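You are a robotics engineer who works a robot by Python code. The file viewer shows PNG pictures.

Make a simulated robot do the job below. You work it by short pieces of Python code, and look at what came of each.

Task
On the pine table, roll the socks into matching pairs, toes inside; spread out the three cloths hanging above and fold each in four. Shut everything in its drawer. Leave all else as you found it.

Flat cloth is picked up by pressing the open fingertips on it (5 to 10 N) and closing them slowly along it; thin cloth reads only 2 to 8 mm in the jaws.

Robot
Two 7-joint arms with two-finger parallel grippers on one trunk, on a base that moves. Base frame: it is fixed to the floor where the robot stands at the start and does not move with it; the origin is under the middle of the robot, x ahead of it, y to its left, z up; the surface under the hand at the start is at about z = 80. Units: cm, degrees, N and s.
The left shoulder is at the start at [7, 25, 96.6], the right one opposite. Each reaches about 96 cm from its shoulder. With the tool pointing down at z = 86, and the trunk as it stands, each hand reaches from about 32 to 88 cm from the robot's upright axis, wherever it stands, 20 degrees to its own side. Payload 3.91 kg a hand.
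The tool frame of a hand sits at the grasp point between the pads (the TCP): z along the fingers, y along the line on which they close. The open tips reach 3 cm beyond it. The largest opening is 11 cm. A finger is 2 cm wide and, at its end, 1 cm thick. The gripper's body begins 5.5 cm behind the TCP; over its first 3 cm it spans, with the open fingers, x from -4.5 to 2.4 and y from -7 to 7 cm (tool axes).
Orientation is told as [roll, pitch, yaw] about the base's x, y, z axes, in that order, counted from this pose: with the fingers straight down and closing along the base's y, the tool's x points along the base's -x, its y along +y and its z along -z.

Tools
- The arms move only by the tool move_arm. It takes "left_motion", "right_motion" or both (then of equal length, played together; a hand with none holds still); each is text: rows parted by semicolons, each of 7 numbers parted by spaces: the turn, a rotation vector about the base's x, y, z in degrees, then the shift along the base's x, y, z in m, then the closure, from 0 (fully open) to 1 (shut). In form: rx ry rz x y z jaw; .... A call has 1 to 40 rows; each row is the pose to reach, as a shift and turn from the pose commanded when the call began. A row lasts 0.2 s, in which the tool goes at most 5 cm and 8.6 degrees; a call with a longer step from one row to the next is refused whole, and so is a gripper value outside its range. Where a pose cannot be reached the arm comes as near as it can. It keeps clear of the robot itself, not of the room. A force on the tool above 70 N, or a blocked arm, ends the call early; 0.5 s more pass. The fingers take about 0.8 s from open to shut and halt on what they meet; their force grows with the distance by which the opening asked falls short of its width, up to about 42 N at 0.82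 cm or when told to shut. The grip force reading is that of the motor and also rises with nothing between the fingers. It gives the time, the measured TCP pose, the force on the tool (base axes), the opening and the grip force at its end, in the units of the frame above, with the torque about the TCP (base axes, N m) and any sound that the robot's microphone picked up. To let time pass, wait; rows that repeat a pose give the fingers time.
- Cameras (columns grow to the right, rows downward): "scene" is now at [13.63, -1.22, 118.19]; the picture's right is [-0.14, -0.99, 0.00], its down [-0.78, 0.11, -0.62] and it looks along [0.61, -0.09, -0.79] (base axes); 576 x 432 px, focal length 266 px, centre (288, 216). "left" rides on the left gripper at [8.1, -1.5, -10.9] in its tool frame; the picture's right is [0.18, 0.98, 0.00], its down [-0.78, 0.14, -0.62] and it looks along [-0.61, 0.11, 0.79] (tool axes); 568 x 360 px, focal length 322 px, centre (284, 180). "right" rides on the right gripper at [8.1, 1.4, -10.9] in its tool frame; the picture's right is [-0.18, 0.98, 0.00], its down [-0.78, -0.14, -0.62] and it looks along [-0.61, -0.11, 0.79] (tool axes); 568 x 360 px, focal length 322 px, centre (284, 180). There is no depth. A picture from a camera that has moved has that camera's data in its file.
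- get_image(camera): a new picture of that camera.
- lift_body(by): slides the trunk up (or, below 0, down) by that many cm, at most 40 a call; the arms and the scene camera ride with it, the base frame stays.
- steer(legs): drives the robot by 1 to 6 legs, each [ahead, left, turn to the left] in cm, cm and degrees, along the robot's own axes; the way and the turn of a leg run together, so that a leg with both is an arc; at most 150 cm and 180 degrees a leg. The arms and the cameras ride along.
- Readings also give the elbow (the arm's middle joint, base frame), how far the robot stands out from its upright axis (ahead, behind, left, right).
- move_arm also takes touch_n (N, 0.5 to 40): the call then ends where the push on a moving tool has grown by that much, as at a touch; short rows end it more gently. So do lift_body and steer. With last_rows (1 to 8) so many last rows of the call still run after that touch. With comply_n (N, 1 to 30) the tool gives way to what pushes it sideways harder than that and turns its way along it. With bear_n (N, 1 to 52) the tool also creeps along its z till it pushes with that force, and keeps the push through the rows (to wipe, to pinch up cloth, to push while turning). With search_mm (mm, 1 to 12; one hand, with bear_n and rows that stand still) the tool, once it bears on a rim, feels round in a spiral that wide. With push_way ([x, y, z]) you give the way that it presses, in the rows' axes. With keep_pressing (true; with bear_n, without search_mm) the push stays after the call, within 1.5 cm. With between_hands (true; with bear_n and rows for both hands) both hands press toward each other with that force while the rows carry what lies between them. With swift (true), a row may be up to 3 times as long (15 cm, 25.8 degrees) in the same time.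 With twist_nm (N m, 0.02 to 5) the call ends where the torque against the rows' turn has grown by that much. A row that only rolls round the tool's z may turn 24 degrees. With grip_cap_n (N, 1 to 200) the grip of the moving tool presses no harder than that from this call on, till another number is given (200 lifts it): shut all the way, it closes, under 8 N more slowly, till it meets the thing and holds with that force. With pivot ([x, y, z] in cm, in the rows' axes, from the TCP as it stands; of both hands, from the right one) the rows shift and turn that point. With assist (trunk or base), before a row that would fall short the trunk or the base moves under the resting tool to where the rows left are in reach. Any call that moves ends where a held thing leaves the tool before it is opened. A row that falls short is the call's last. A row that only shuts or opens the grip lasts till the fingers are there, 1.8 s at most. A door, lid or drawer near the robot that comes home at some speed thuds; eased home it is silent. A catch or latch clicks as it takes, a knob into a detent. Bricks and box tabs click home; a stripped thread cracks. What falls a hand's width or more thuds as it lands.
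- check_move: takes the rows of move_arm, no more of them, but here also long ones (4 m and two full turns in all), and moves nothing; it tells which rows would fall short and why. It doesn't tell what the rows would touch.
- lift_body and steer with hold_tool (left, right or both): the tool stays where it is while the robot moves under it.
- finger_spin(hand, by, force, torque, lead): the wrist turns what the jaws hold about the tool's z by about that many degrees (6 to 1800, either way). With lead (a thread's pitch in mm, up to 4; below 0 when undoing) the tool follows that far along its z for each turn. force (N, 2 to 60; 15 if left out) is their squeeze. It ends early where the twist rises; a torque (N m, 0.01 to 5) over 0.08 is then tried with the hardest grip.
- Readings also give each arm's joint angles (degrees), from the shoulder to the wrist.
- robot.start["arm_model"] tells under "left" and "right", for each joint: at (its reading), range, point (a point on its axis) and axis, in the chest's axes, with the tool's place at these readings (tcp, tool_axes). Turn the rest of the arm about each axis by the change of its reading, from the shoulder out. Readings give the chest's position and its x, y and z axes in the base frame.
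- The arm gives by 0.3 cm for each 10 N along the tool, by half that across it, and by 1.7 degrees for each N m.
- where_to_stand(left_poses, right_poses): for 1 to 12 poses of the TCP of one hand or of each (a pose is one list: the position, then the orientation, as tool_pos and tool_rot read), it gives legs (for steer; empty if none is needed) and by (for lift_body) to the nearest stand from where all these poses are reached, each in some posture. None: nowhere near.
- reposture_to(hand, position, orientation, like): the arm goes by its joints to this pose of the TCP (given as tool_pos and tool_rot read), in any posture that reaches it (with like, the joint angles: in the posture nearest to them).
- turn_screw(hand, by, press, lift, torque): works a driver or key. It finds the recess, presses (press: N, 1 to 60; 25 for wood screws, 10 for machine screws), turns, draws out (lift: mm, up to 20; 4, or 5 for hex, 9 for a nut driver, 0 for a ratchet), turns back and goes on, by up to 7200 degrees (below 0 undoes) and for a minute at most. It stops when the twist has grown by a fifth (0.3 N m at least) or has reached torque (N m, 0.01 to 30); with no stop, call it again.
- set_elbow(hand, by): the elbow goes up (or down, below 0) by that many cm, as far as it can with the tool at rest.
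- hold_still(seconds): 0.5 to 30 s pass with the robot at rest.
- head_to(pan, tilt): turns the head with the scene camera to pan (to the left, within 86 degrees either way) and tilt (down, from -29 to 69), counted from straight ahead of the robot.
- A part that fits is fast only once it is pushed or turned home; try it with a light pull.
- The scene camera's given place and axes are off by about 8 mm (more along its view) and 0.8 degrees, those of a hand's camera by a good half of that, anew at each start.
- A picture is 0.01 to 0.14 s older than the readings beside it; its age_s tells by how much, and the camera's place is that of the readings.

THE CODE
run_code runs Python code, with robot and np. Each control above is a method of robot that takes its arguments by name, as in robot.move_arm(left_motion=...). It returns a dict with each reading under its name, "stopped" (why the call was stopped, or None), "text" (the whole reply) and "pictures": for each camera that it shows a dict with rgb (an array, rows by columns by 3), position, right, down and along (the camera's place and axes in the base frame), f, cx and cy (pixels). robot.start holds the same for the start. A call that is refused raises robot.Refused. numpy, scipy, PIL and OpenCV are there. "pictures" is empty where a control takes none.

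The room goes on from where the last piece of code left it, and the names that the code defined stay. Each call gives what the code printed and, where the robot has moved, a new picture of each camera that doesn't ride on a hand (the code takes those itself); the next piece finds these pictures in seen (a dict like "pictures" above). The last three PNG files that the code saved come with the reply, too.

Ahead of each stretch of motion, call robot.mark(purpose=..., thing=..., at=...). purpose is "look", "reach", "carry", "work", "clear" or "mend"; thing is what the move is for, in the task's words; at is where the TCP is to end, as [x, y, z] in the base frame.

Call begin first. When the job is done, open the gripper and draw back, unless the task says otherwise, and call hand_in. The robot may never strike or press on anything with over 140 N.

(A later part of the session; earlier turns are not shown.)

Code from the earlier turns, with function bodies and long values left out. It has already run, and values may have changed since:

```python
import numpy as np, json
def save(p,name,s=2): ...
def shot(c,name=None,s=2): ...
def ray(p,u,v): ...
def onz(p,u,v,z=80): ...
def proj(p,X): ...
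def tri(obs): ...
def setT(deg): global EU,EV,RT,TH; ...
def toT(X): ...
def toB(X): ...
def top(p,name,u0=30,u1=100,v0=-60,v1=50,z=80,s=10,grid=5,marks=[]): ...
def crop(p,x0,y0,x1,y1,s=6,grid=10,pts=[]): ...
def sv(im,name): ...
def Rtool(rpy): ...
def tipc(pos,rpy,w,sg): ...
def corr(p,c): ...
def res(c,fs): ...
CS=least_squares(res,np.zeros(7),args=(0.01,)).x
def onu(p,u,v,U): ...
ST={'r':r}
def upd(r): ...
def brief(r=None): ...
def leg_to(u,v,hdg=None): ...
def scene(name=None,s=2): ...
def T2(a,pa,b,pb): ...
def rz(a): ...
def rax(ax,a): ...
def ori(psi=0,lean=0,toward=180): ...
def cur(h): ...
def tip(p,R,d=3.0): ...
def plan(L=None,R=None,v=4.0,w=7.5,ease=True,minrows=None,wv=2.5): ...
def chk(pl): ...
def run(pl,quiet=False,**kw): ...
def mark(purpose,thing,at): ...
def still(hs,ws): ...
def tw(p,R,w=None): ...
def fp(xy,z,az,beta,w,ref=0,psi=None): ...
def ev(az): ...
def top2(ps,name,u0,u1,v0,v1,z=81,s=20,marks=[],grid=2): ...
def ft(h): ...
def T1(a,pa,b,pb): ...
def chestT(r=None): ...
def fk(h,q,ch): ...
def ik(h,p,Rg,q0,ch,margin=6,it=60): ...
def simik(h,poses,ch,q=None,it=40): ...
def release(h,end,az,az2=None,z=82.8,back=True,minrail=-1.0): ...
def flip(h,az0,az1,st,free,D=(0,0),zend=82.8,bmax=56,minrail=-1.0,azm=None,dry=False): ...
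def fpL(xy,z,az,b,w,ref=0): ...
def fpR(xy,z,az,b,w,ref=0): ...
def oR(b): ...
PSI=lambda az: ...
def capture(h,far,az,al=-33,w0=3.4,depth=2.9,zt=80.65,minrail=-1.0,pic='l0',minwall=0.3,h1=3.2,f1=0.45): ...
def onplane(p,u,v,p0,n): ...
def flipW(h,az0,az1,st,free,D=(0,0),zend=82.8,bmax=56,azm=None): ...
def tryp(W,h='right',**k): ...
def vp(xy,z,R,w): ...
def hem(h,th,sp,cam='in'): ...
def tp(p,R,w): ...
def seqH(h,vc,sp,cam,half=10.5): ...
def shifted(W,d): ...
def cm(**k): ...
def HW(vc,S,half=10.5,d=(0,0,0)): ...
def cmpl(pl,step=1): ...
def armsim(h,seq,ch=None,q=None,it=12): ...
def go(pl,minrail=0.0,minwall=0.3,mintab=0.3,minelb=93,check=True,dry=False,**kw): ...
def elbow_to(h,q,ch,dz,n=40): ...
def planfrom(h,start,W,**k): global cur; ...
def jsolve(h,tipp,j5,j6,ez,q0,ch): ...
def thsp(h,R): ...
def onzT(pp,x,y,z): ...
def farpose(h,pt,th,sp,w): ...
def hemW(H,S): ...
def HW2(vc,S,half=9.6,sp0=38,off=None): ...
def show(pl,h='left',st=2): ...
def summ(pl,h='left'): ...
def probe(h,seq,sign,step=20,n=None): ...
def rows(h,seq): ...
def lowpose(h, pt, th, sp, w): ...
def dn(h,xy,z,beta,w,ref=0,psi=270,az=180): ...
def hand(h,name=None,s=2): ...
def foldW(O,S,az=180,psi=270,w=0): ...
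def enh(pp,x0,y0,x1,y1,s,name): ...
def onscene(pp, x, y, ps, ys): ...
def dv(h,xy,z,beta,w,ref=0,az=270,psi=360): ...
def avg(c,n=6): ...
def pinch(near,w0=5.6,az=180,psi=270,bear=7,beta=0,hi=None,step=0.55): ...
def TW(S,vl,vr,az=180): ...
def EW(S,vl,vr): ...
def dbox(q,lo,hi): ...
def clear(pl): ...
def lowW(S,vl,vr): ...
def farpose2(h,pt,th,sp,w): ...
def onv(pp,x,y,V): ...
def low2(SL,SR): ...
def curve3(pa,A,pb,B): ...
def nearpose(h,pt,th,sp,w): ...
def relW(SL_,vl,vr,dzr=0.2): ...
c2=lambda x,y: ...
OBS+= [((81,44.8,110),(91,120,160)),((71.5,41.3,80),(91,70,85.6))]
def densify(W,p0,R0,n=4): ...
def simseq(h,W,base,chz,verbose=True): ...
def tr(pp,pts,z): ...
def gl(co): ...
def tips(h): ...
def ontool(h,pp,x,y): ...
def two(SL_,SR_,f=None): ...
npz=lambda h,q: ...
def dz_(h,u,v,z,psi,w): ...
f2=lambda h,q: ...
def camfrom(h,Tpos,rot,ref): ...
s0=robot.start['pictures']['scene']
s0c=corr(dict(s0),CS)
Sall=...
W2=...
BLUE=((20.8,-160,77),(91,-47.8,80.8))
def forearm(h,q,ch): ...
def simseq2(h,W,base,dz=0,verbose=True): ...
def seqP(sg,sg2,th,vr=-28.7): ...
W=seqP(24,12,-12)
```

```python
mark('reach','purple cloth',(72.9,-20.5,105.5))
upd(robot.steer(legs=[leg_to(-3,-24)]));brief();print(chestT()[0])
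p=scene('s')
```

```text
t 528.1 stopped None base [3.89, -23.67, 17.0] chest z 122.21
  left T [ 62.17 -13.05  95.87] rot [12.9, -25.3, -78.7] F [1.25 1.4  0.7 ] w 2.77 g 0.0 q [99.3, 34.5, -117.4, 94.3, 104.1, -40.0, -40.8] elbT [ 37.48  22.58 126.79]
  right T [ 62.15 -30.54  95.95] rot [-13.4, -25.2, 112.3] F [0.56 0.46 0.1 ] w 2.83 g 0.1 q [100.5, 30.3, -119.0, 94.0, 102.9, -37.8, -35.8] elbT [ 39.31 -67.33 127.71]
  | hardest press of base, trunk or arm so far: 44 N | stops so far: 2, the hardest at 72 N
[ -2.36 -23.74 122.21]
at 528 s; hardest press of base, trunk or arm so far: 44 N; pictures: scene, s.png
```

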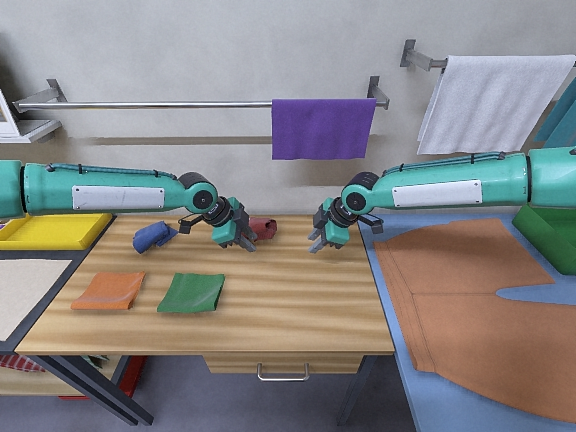

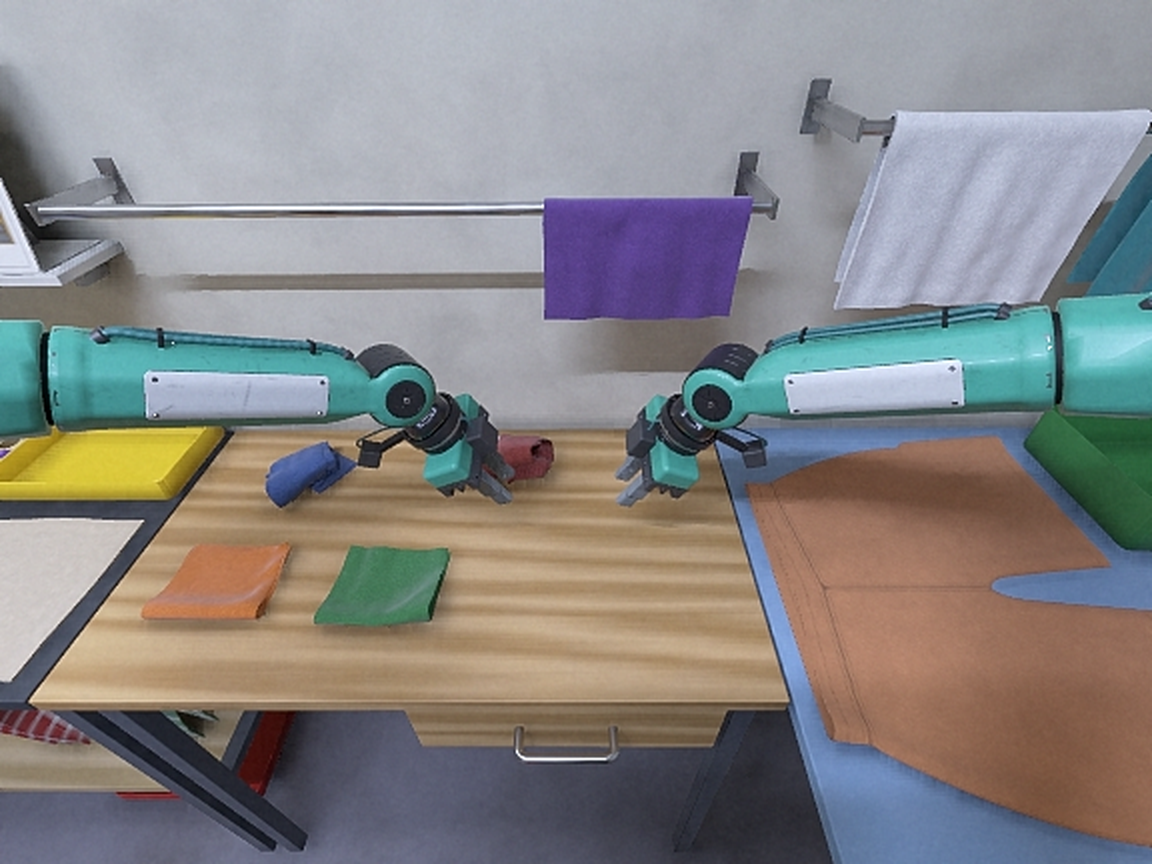

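```python
print('purple',onu(p,545/2,318/2,77.5),onu(p,729/2,316/2,77.5),'white',onu(p,836/2,307/2,78),onu(p,836/2,307/2,74),'bin',onzT(p,1125,548,80))
OBS+=[((73,-160,110.5),(91,-58,140)),BLUE]
_go=go
def go(pl,minblue=1.5,**kw):
    if 'right' in pl:
        ch=chestT();b=min(forearm('right',o[0],ch) for o in armsim('right',pl['right']));print('blue %.1f'%b)
        assert kw.get('dry') or b>=minblue
    return _go(pl,**kw)
S=[(63.5,96,-50,22,3,2),(67,99.5,-5,16,3,1),(72,103.5,32,20,3,0.6),(75.6,106.5,50,24,3,0.5)]
W=lowW(S,-22.2,-41.9)
pl=plan(**W);print(summ(pl,'left'));print(summ(pl,'right'))
r=go(pl)
p=scene('s');pl_=hand('left','l');pr_=hand('right','r')
```

```text
purple [ 77.5  -19.63 110.38] [ 77.5  -43.99 110.51] white [ 78.   -57.99 111.46] [ 74.   -55.9  113.48] bin [  63.05 -104.4    80.  ]
end q [  80.   15. -123.   67.  -72.  -83.   49.] elb 114..131 j5 -72..99 maxstep 16 err 0.0
end q [  65.   37.  -96.   72. -100.  -70.   60.] elb 108..130 j5 -100..99 maxstep 17 err 0.0
blue 6.0
{'left': {'wall': 15.1, 'table': 6.6, 'rail': 10.0, 'n': 20.0, 'elbow': 114.1}, 'right': {'wall': 15.1, 'table': 5.8, 'rail': 10.0, 'n': 20.0, 'elbow': 108.2}}
t 533.3 stopped None base [3.89, -23.65, 17.0] chest z 122.15
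  left T [ 72.74 -20.64 105.34] rot [137.3, 17.9, -89.5] F [-0.09  4.93  0.8 ] w 3.08 g 0.0 q [79.5, 15.4, -122.1, 68.2, -72.7, -82.6, 48.4] elbT [ 42.05  10.34 114.11]
  right T [ 72.72 -43.8  105.31] rot [-137.4, 18.1, 122.6] F [ 0.48 -0.14  0.3 ] w 2.83 g 0.0 q [63.9, 37.5, -92.8, 73.0, -101.6, -68.3, 59.2] elbT [ 33.91 -71.45 107.62]
  | left joints allow a turn about the tool's z of: [220.0, -120.0] | right joints allow a turn about the tool's z of: [110.0, -260.0] | hardest press of base, trunk or arm so far: 44 N | stops so far: 2, the hardest at 72 N
at 533 s; hardest press of base, trunk or arm so far: 44 N; pictures: scene, s.png, l.png, r.png
```

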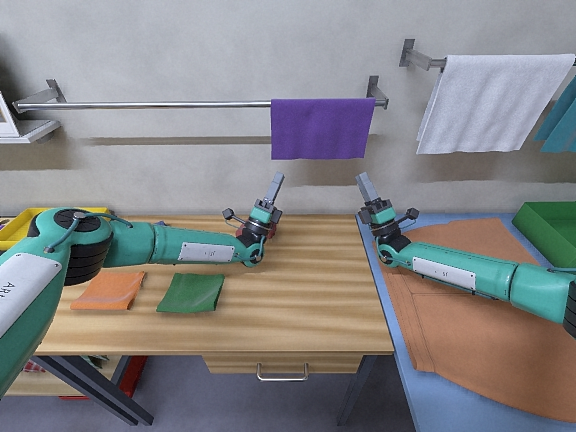

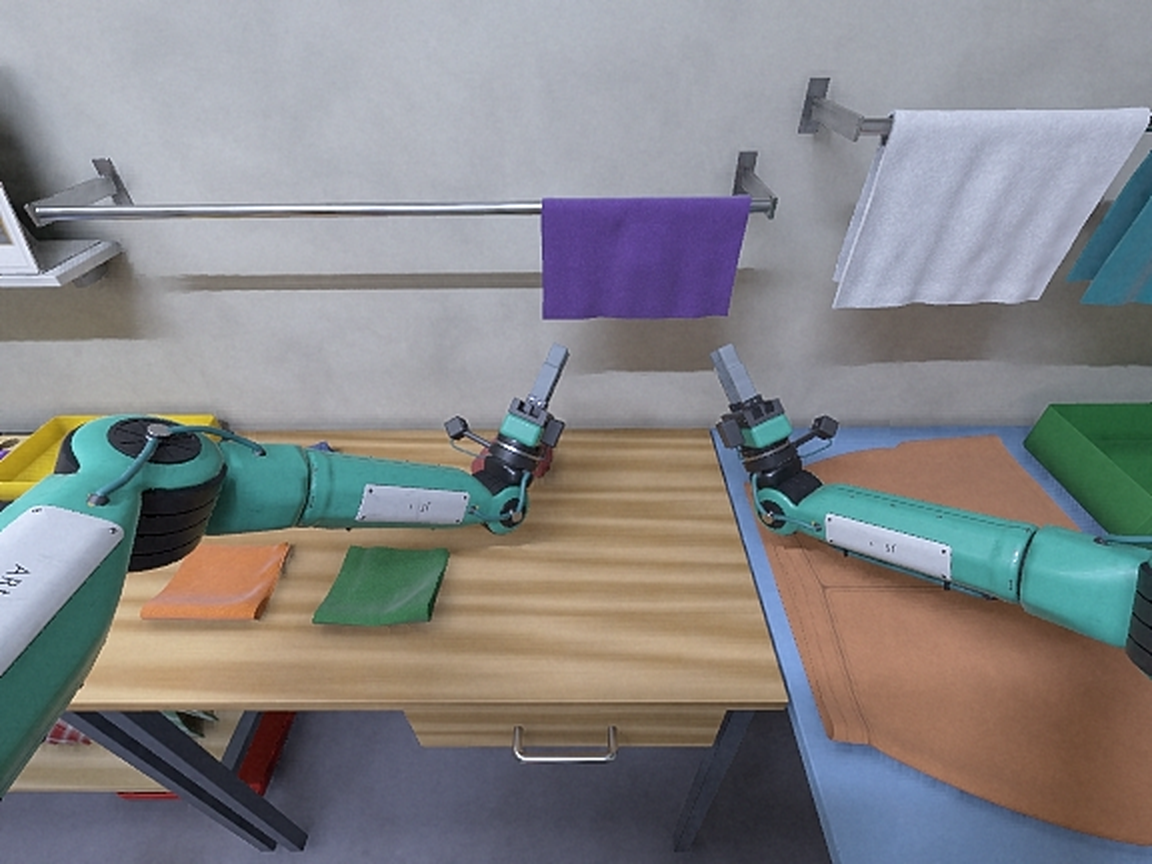

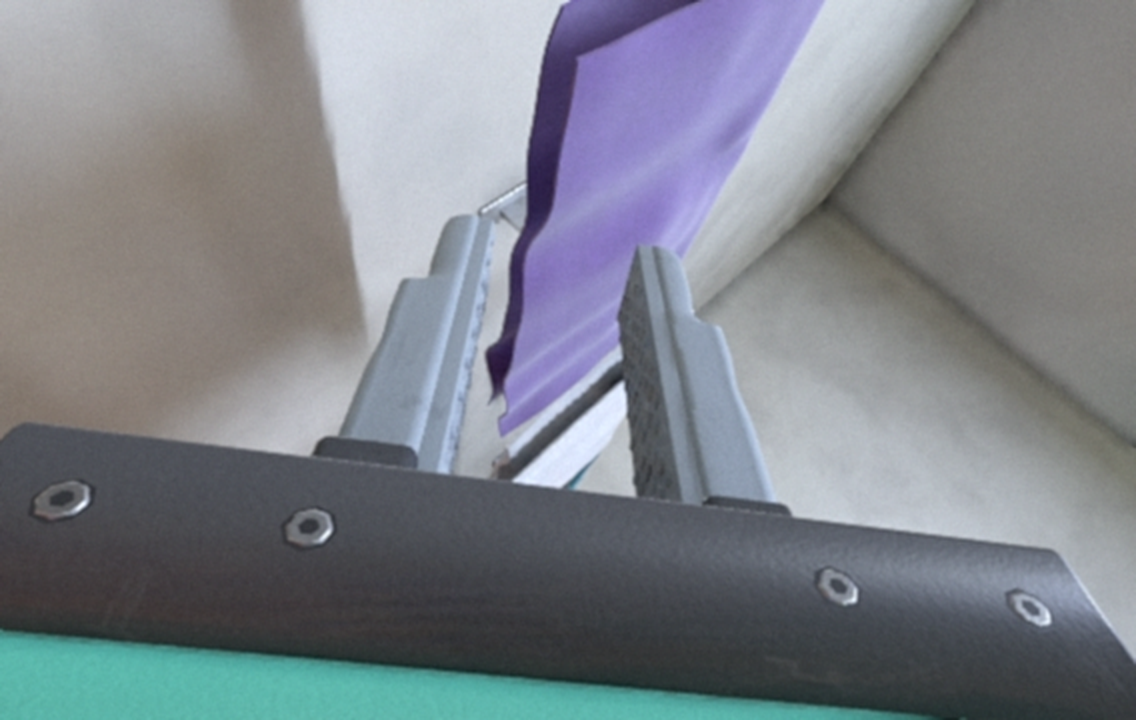

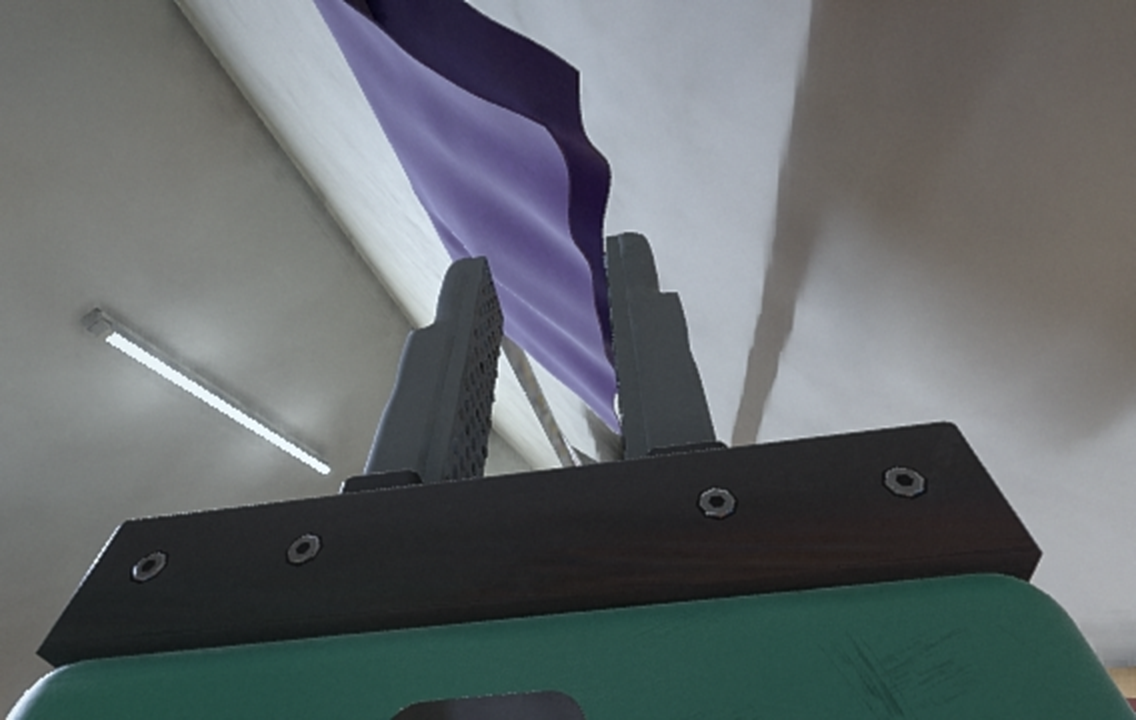

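```python
print('L front',T2(pl_,(578,56),p,(543,319)),T2(pl_,(578,56),pr_,(621,434)))
print('R front',T2(pr_,(544,126),p,(727,316)),T2(pr_,(544,126),pl_,(501,434)))
print('R back',T2(pr_,(579,71),pl_,(490,403)),onv(pr_,579,71,-44.0),'L back',onv(pl_,561,5,-19.4))
t2=lambda pp,pts,z:[tuple(onzT(pp,x,y,z)[:2].round(1).tolist()) for x,y in pts]
print('L front',t2(pl_,[(578,56),(572,100),(564,150),(553,200),(547,222),(530,245)],110.3))
print('R front',t2(pr_,[(544,126),(560,150),(569,175),(570,220),(578,245),(590,265)],110.3))
for z in(111.0,111.5):
    print(z,'L back',t2(pl_,[(561,5),(547,45),(537,100),(528,160),(526,220),(512,255)],z))
    print(z,'R back',t2(pr_,[(579,71),(581,120),(592,145),(609,165),(606,210),(603,240)],z))
sv(np.hstack([crop(pl_,235,0,335,150,s=6),crop(pr_,235,0,335,150,s=6)]),'c')
```

```text
L front (array([ 77.52, -19.3 , 110.38]), [array([-2.3,  6.4]), array([-0.9, -0.7])]) (array([ 78.07, -19.43, 110.81]), [array([-4.8, -1.2]), array([-2. ,  0.4])])
R front (array([ 77.4 , -43.82, 110.41]), [array([-0.7, -1.4]), array([-0.2,  0.2])]) (array([ 77.16, -43.88, 110.36]), [array([-3.5,  0.9]), array([-1.6, -0.3])])
R back (array([ 79.09, -43.92, 111.12]), [array([-5.5,  1.1]), array([-2.5, -0.4])]) [ 79.26 -44.   110.85] L back [ 79.49 -19.4  111.99]
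L front [(77.4, -18.8), (77.3, -20.0), (77.2, -21.7), (77.2, -23.7), (77.2, -24.8), (77.6, -26.4)]
R front [(77.4, -43.8), (77.7, -42.7), (77.8, -41.6), (77.6, -39.9), (77.7, -38.5), (78.0, -37.0)]
111.0 L back [(78.7, -18.6), (78.9, -19.8), (79.0, -21.6), (78.9, -23.9), (78.5, -26.5), (78.9, -29.0)]
111.0 R back [(79.4, -43.8), (79.2, -42.3), (79.5, -41.1), (80.1, -39.8), (79.7, -37.9), (79.4, -36.5)]
111.5 L back [(79.1, -19.0), (79.3, -20.3), (79.4, -22.2), (79.3, -24.6), (78.9, -27.3), (79.3, -29.8)]
111.5 R back [(79.8, -43.4), (79.6, -41.7), (79.9, -40.5), (80.5, -39.1), (80.1, -37.1), (79.8, -35.7)]
at 533 s; hardest press of base, trunk or arm so far: 44 N; pictures: c.png
```

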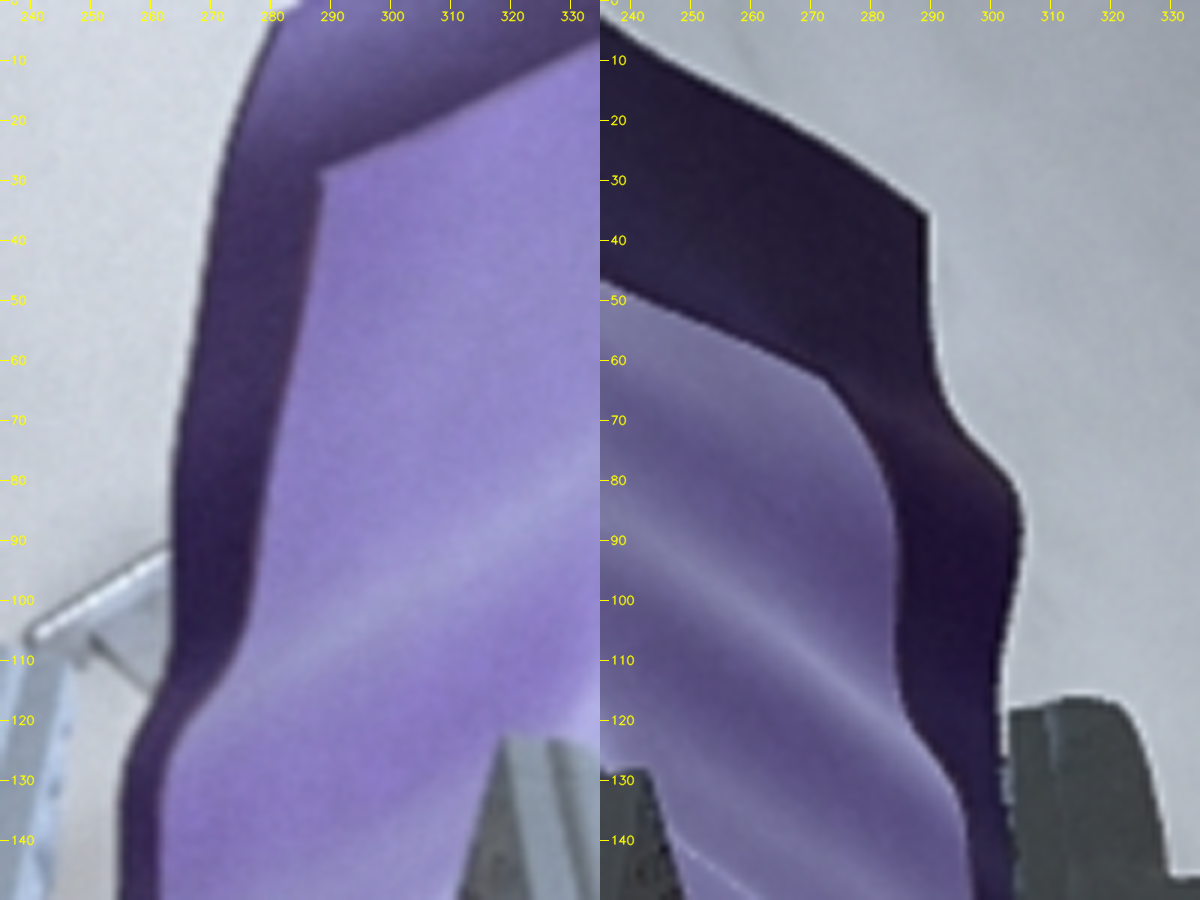

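```python
SL=[(77.2,-21.5,108.7,54,24,3),(78.1,-21.7,110.5,55,24,3),(77.95,-21.8,111.7,55,24,3),(77.7,-21.9,112.9,55,24,3)]
SR=[(77.5,-41.8,108.7,54,24,3),(78.35,-41.6,110.4,55,24,3),(78.1,-41.5,111.6,55,24,3),(77.8,-41.4,112.8,55,24,3)]
W=low2(SL,SR);pl=plan(**W,v=1.2)
mark('reach','purple cloth',W['L'][-1][0])
r=go(pl)
pl_=hand('left','l');pr_=hand('right','r')
```

```text
blue 6.1
{'left': {'wall': 11.8, 'table': 6.7, 'rail': 4.0, 'n': 8.0, 'elbow': 113.9}, 'right': {'wall': 11.6, 'table': 4.1, 'rail': 4.0, 'n': 8.0, 'elbow': 107.5}}
t 535.9 stopped None base [3.89, -23.65, 17.0] chest z 122.28
  left T [ 74.81 -20.71 111.57] rot [142.7, 19.5, -87.4] F [-0.17  4.65  1.1 ] w 3.08 g 0.1 q [83.9, 14.7, -121.3, 65.9, -73.4, -81.9, 49.2] elbT [ 42.73   9.85 117.18]
  right T [ 74.99 -42.62 111.43] rot [-142.5, 19.6, 121.1] F [ 0.6  -0.08  0.6 ] w 2.83 g 0.0 q [69.0, 35.3, -92.2, 70.5, -102.1, -67.6, 59.7] elbT [ 35.86 -70.17 110.1 ]
  | left joints allow a turn about the tool's z of: [220.0, -120.0] | right joints allow a turn about the tool's z of: [110.0, -240.0] | hardest press of base, trunk or arm so far: 44 N | stops so far: 2, the hardest at 72 N
at 536 s; hardest press of base, trunk or arm so far: 44 N; pictures: scene, l.png, r.png
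```

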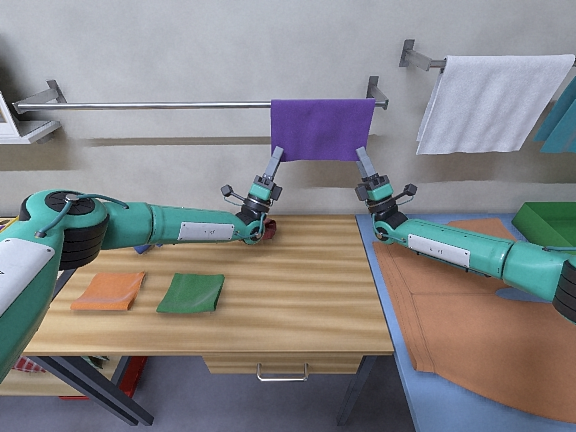

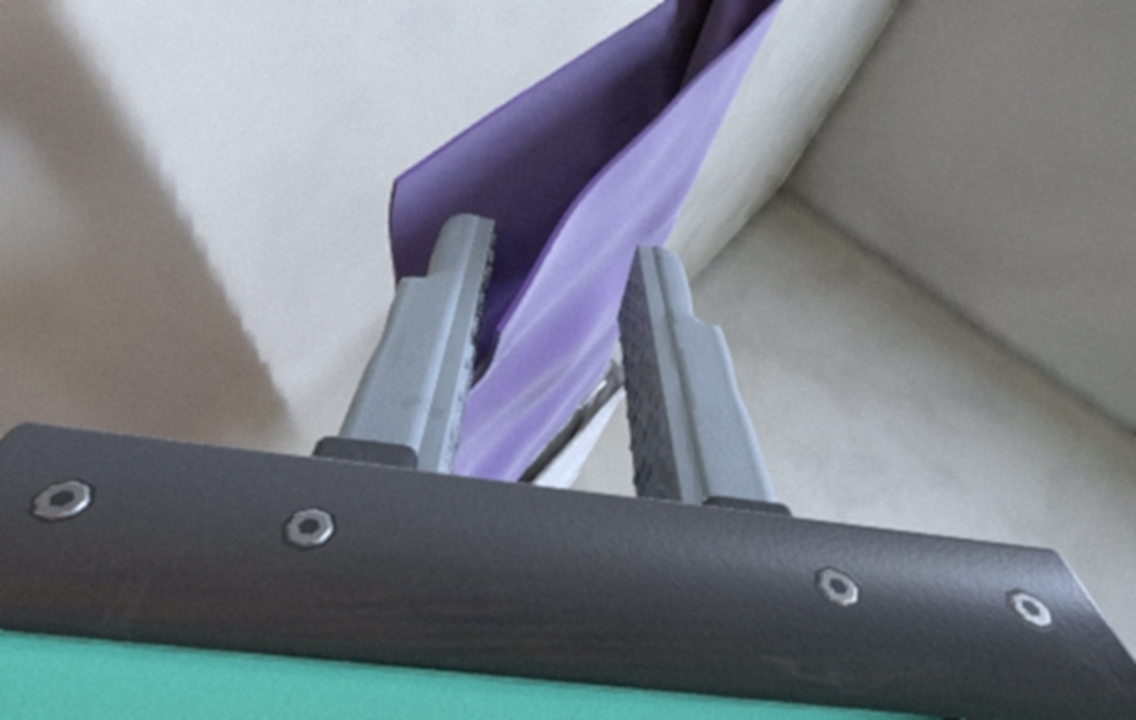

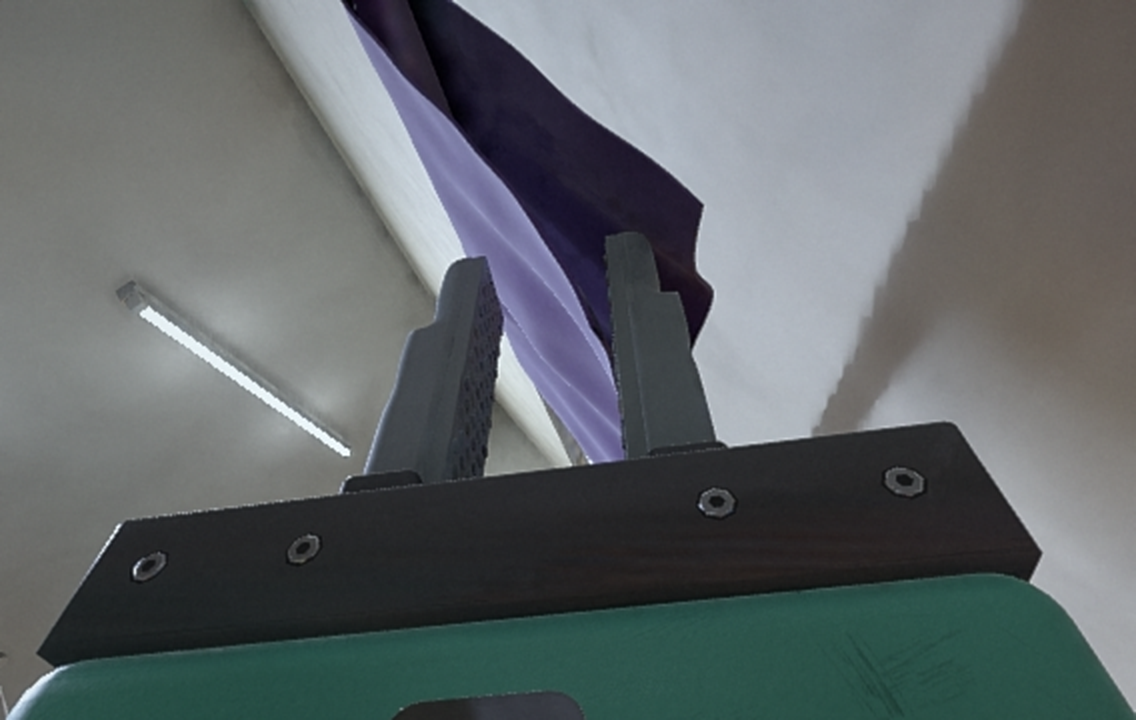

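```python
SL=[(76.8,-21.9,113.2,55,24,2.3),(75.9,-21.9,113.5,55,24,0.5),(75.6,-21.9,113.6,55,24,0),(75.3,-21.9,113.6,55,24,0),(73.1,-21.9,113.6,54,24,0)]
SR=[(q[0],-41.4)+q[2:] for q in SL]
W=low2(SL,SR);pl=plan(**W,v=2,minrows=[1,1,1,1.5,1])
r=go(pl)
p=scene('s');pl_=hand('left','l');pr_=hand('right','r')
```

```text
blue 11.1
{'left': {'wall': 12.6, 'table': 11.7, 'rail': 4.0, 'n': 7.0, 'elbow': 117.0}, 'right': {'wall': 12.5, 'table': 4.4, 'rail': 4.0, 'n': 7.0, 'elbow': 109.9}}
t 537.9 stopped None base [3.89, -23.66, 17.0] chest z 122.28
  left T [ 71.45 -20.59 111.44] rot [141.9, 19.4, -87.7] F [-0.19  5.28  1.1 ] w 0.2 g 42.0 q [84.5, 18.1, -120.9, 74.9, -73.5, -82.8, 43.7] elbT [ 42.17  12.16 117.59]
  right T [ 71.4  -42.59 111.46] rot [-141.7, 19.3, 121.3] F [1.23 0.26 0.6 ] w 0.2 g 42.1 q [67.4, 39.7, -91.5, 79.6, -100.9, -66.7, 54.7] elbT [ 33.96 -72.61 109.9 ]
  | left joints allow a turn about the tool's z of: [220.0, -130.0] | right joints allow a turn about the tool's z of: [110.0, -230.0] | hardest press of base, trunk or arm so far: 44 N | stops so far: 2, the hardest at 72 N
at 538 s; hardest press of base, trunk or arm so far: 44 N; pictures: scene, s.png, l.png, r.png
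```

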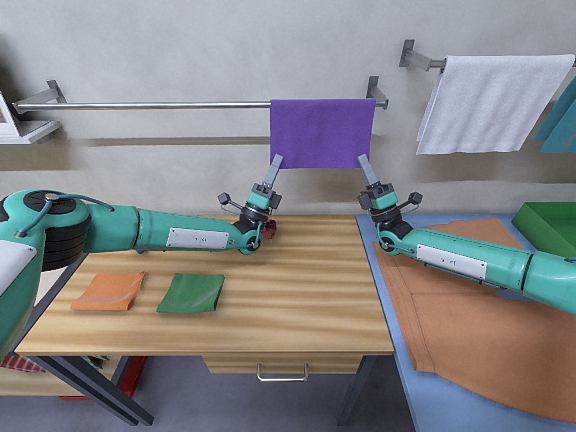

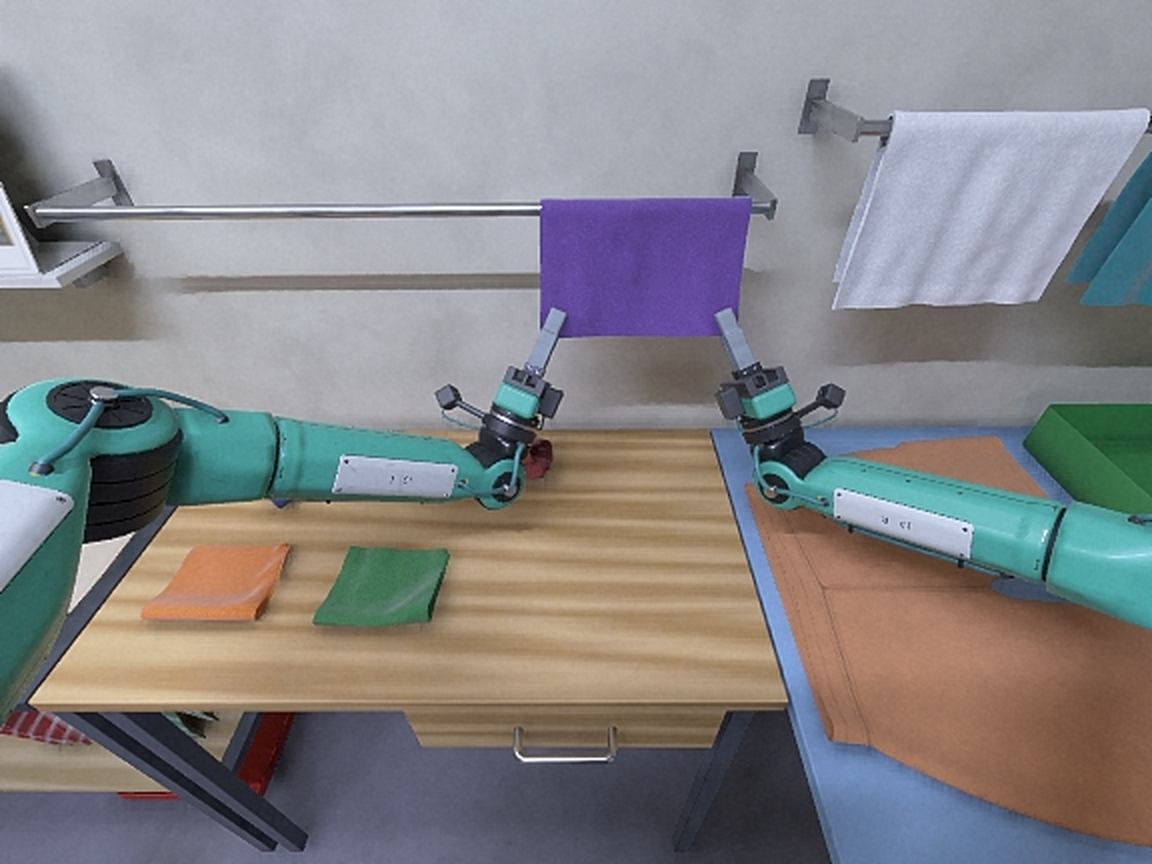

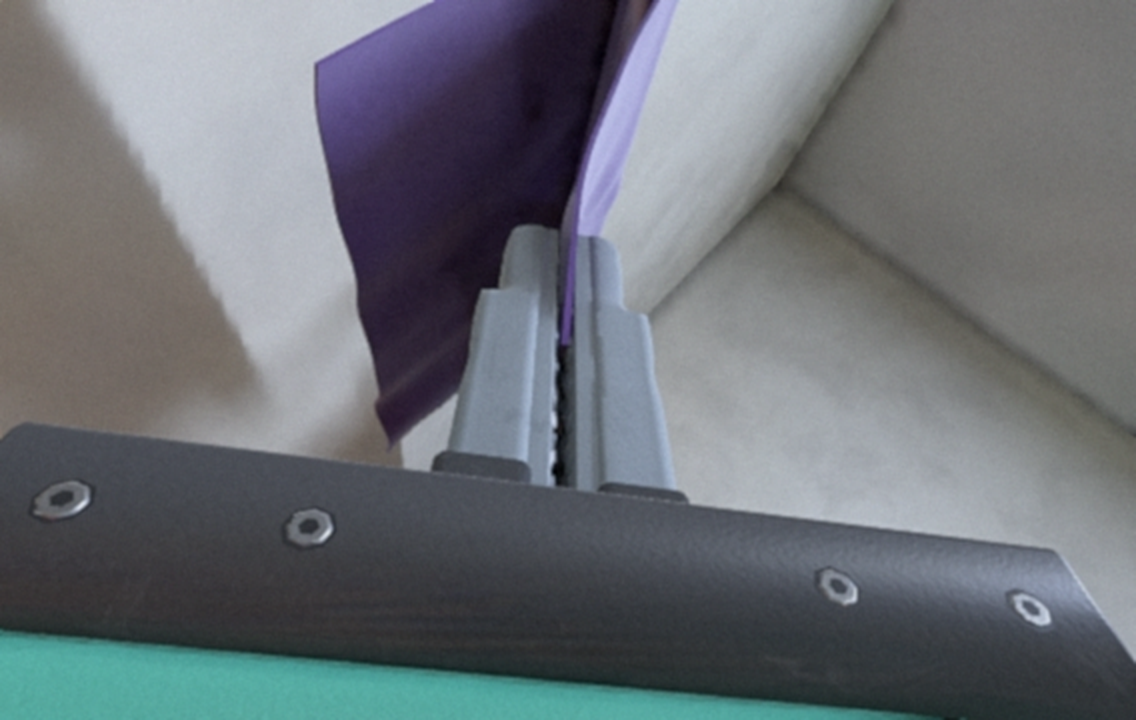

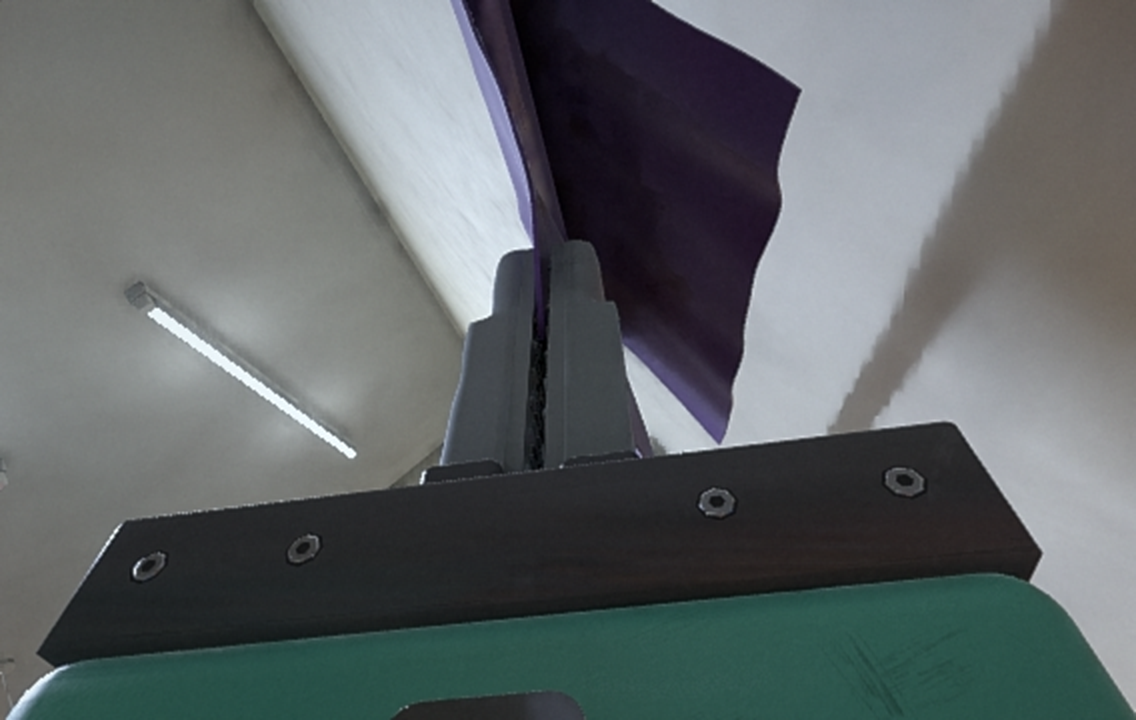

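```python
S=[(66,114,38,24,0,0),(60,115.5,15,24,0,0),(53.5,116,-15,24,0,0),(60,114,-32,24,0,0.05),(67.8,110.3,-40,24,0,0.1)]
W=EW(S,-21.9,-41.4)
for k in 'LR': W[k]=[(q[0]+[0,d,0],q[1],q[2]) for q,d in zip(W[k],(0,0,0.8,7.5,12.6))]
pl=plan(**W,v=3.3)
print(summ(pl,'left'));print(summ(pl,'right'));print([round(o[0][5]) for o in armsim('left',pl['left'])])
mark('carry','purple cloth',W['L'][-1][0])
r=go(pl)
p=scene('s');pl_=hand('left','l');pr_=hand('right','r')
```

```text
end q [ 113.   46. -118.  108.   57.  -31.  -15.] elb 118..133 j5 -71..57 maxstep 11 err 0.0
end q [ 96.  38. -96. 107.  51. -48. -14.] elb 110..126 j5 -98..51 maxstep 14 err 0.0
[-81, -79, -77, -75, -74, -73, -73, -73, -72, -70, -65, -57, -48, -43, -38, -33, -31]
blue 12.1
{'left': {'wall': 18.2, 'table': 12.7, 'rail': 7.3, 'n': 17.0, 'elbow': 118.1}, 'right': {'wall': 18.2, 'table': 6.5, 'rail': 7.3, 'n': 17.0, 'elbow': 110.1}}
t 542.8 stopped None base [3.89, -23.65, 17.0] chest z 122.19
  left T [ 65.6   -8.03 112.06] rot [52.4, -15.4, -91.9] F [ 1.49  1.85 -0.5 ] w 0.2 g 42.1 q [114.8, 45.2, -120.2, 109.3, 56.7, -30.9, -12.5] elbT [ 30.89  28.54 133.6 ]
  right T [ 65.61 -30.08 112.09] rot [-52.3, -15.2, 125.2] F [0.68 0.53 0.1 ] w 0.2 g 42.1 q [97.2, 37.8, -97.0, 107.3, 51.1, -48.3, -13.1] elbT [ 36.88 -71.62 126.1 ]
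  | left joints allow a turn about the tool's z of: [190.0, -270.0] | right joints allow a turn about the tool's z of: [260.0, -210.0] | hardest press of base, trunk or arm so far: 44 N | stops so far: 2, the hardest at 72 N
at 544 s; hardest press of base, trunk or arm so far: 44 N; pictures: scene, s.png, l.png, r.png
```

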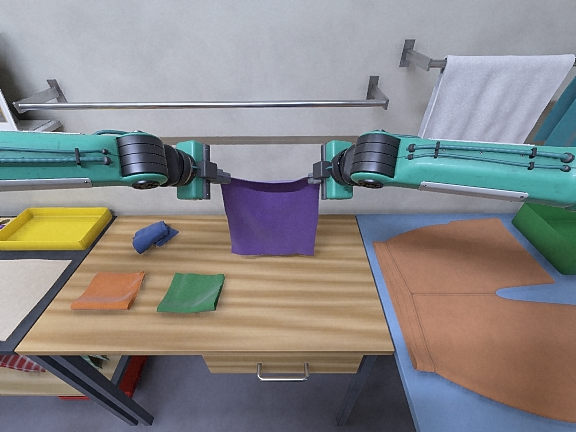

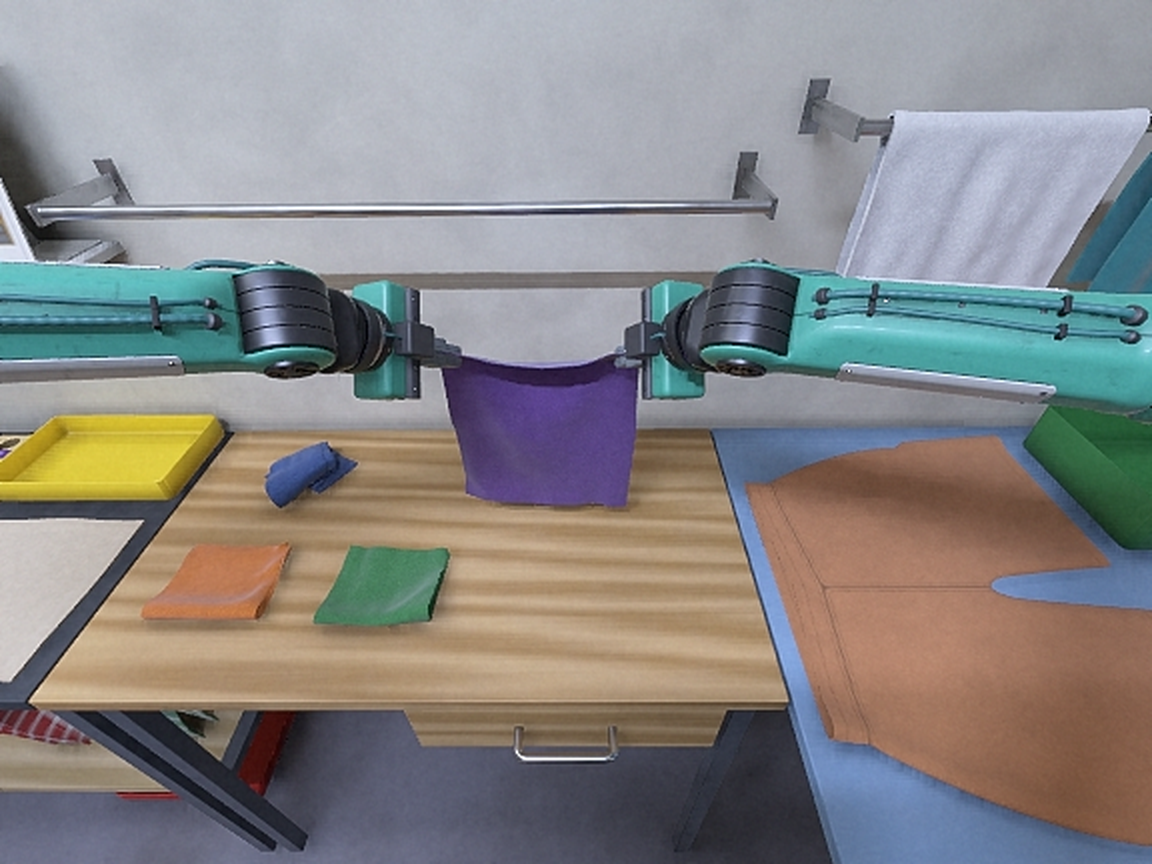

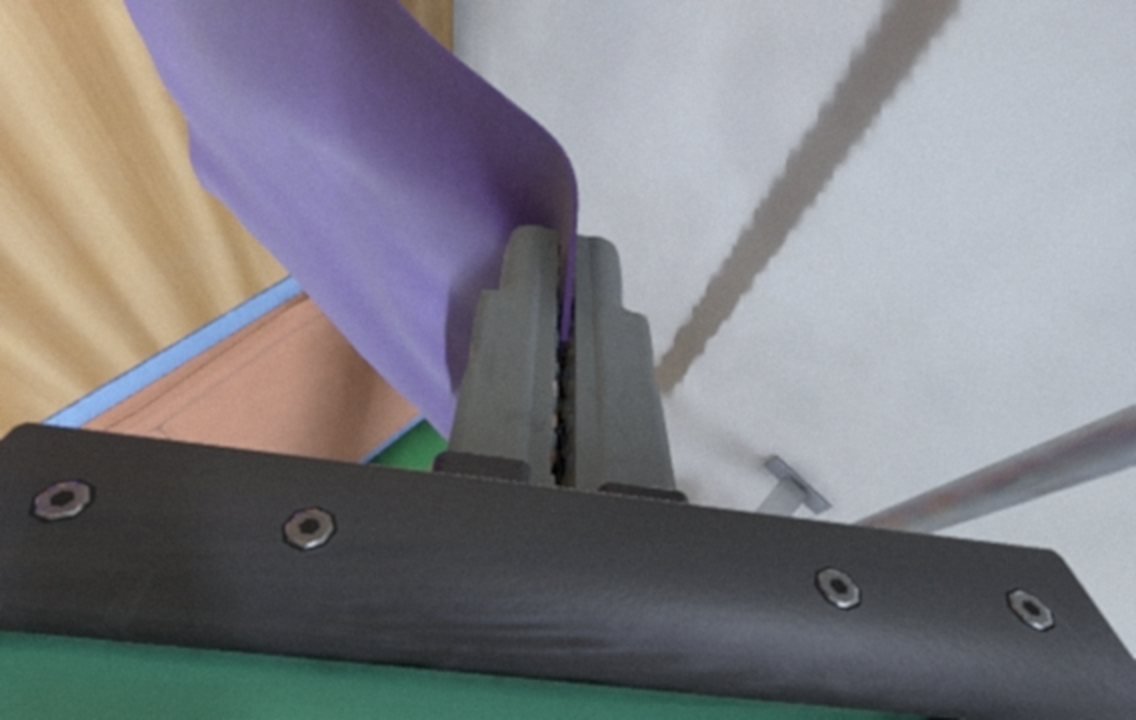

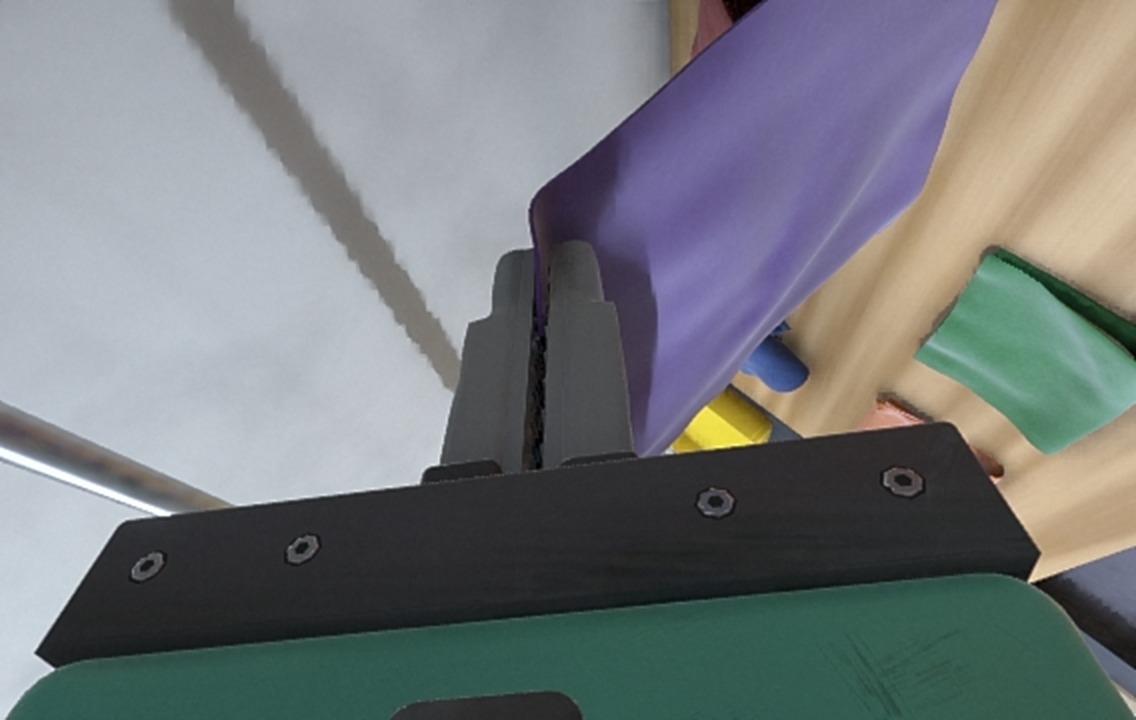

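```python
print(onzT(p,467,493,84),onzT(p,545,503,84),onzT(p,626,506,84))
S=[(68.0,107.4,-38,24,0,0),(65.0,104.3,-35,24,0,0.05),(55.5,95,-28,23,0,0.1),(46,85.6,-22,23,0,0.1),(42.8,82.5,-19,23,0,0.1)]
W=EW(S,-9.2,-28.9)
pl=plan(**W,v=3.0)
go(pl,dry=True);print(summ(pl,'left'));print(summ(pl,'right'))
ch=chestT()
for dzel in(0,6):
    q=elbow_to('right',ST['r']['right_joint angles'],ch,dzel) if dzel else None
    o=armsim('right',pl['right'],q=q);qe=o[-1][0]
    for th,sg,z in((-14,18,77.8),(-12,20,77.8),(-8,23,77.8),(-14,23,77.8)):
        a=farpose2('right',(40.2,-29,z),th,sg,4);oo=armsim('right',densify([a],*pl['right'][-1][:2]),q=qe)
        print(dzel,th,sg,np.round(oo[-1][0]),np.round(oo[-1][3]),'blue %.1f'%forearm('right',oo[-1][0],ch))
```

```text
[70.8  -6.68 84.  ] [ 68.65 -18.9   84.  ] [ 67.97 -31.15  84.  ]
blue 5.5
{'left': {'wall': 23.4, 'table': 4.2, 'rail': 9.4, 'n': 15.0, 'elbow': 106.0}, 'right': {'wall': 23.4, 'table': 4.0, 'rail': 9.4, 'n': 15.0, 'elbow': 100.3}}
every row is in reach
end q [  52.   54. -115.  126.  -49.  -62.   27.] elb 106..132 j5 -49..52 maxstep 10 err 0.0
end q [  48.   40. -110.  124.  -42.  -71.   18.] elb 100..125 j5 -42..47 maxstep 8 err 0.0
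0 -14 18 [  42.   36. -111.  119.  -50.  -80.   19.] [ 26. -70.  97.] blue 2.1
0 -12 20 [  42.   36. -112.  118.  -54.  -78.   20.] [ 26. -71.  97.] blue 1.4
0 -8 23 [  42.   37. -114.  116.  -60.  -76.   22.] [ 26. -71.  97.] blue 0.1
0 -14 23 [  43.   38. -113.  119.  -52.  -74.   21.] [ 26. -72.  98.] blue 1.8
6 -14 18 [  51.   32. -122.  119.  -46.  -86.   25.] [ 31. -68.  99.] blue 3.0
6 -12 20 [  51.   32. -123.  118.  -50.  -85.   26.] [ 31. -69. 100.] blue 2.3
6 -8 23 [  51.   33. -125.  116.  -56.  -84.   27.] [ 31. -69. 100.] blue 0.9
6 -14 23 [  53.   34. -124.  119.  -49.  -81.   27.] [ 31. -70. 101.] blue 2.5
at 545 s; hardest press of base, trunk or arm so far: 44 N; pictures: scene
```

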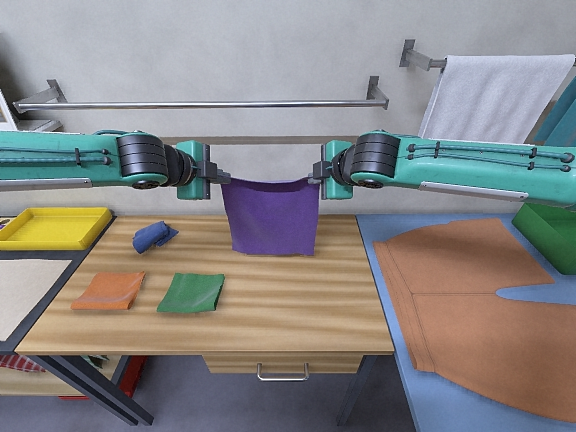

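```python
mark('work','purple cloth',W['L'][-1][0])
r=go(pl)
p=scene('s');pl_=hand('left','l');pr_=hand('right','r')
```

```text
blue 5.5
{'left': {'wall': 23.4, 'table': 4.2, 'rail': 9.4, 'n': 15.0, 'elbow': 106.0}, 'right': {'wall': 23.4, 'table': 4.0, 'rail': 9.4, 'n': 15.0, 'elbow': 100.3}}
t 549.3 stopped None base [3.89, -23.66, 17.0] chest z 122.19
  left T [40.29 -7.88 83.4 ] rot [72.0, -7.2, -95.5] F [ 1.7   2.52 -0.4 ] w 0.2 g 41.6 q [52.4, 53.9, -115.2, 126.5, -48.4, -61.8, 26.4] elbT [ 23.03  32.57 106.3 ]
  right T [ 40.23 -30.18  83.37] rot [-72.5, -7.3, 128.7] F [0.65 0.43 0.3 ] w 0.2 g 42.2 q [47.8, 39.7, -109.9, 123.8, -41.9, -70.8, 17.8] elbT [ 27.55 -72.79 100.19]
  | left joints allow a turn about the tool's z of: [210.0, -300.0] | right joints allow a turn about the tool's z of: [290.0, -220.0] | hardest press of base, trunk or arm so far: 44 N | stops so far: 2, the hardest at 72 N
at 549 s; hardest press of base, trunk or arm so far: 44 N; pictures: scene, s.png, l.png, r.png
```

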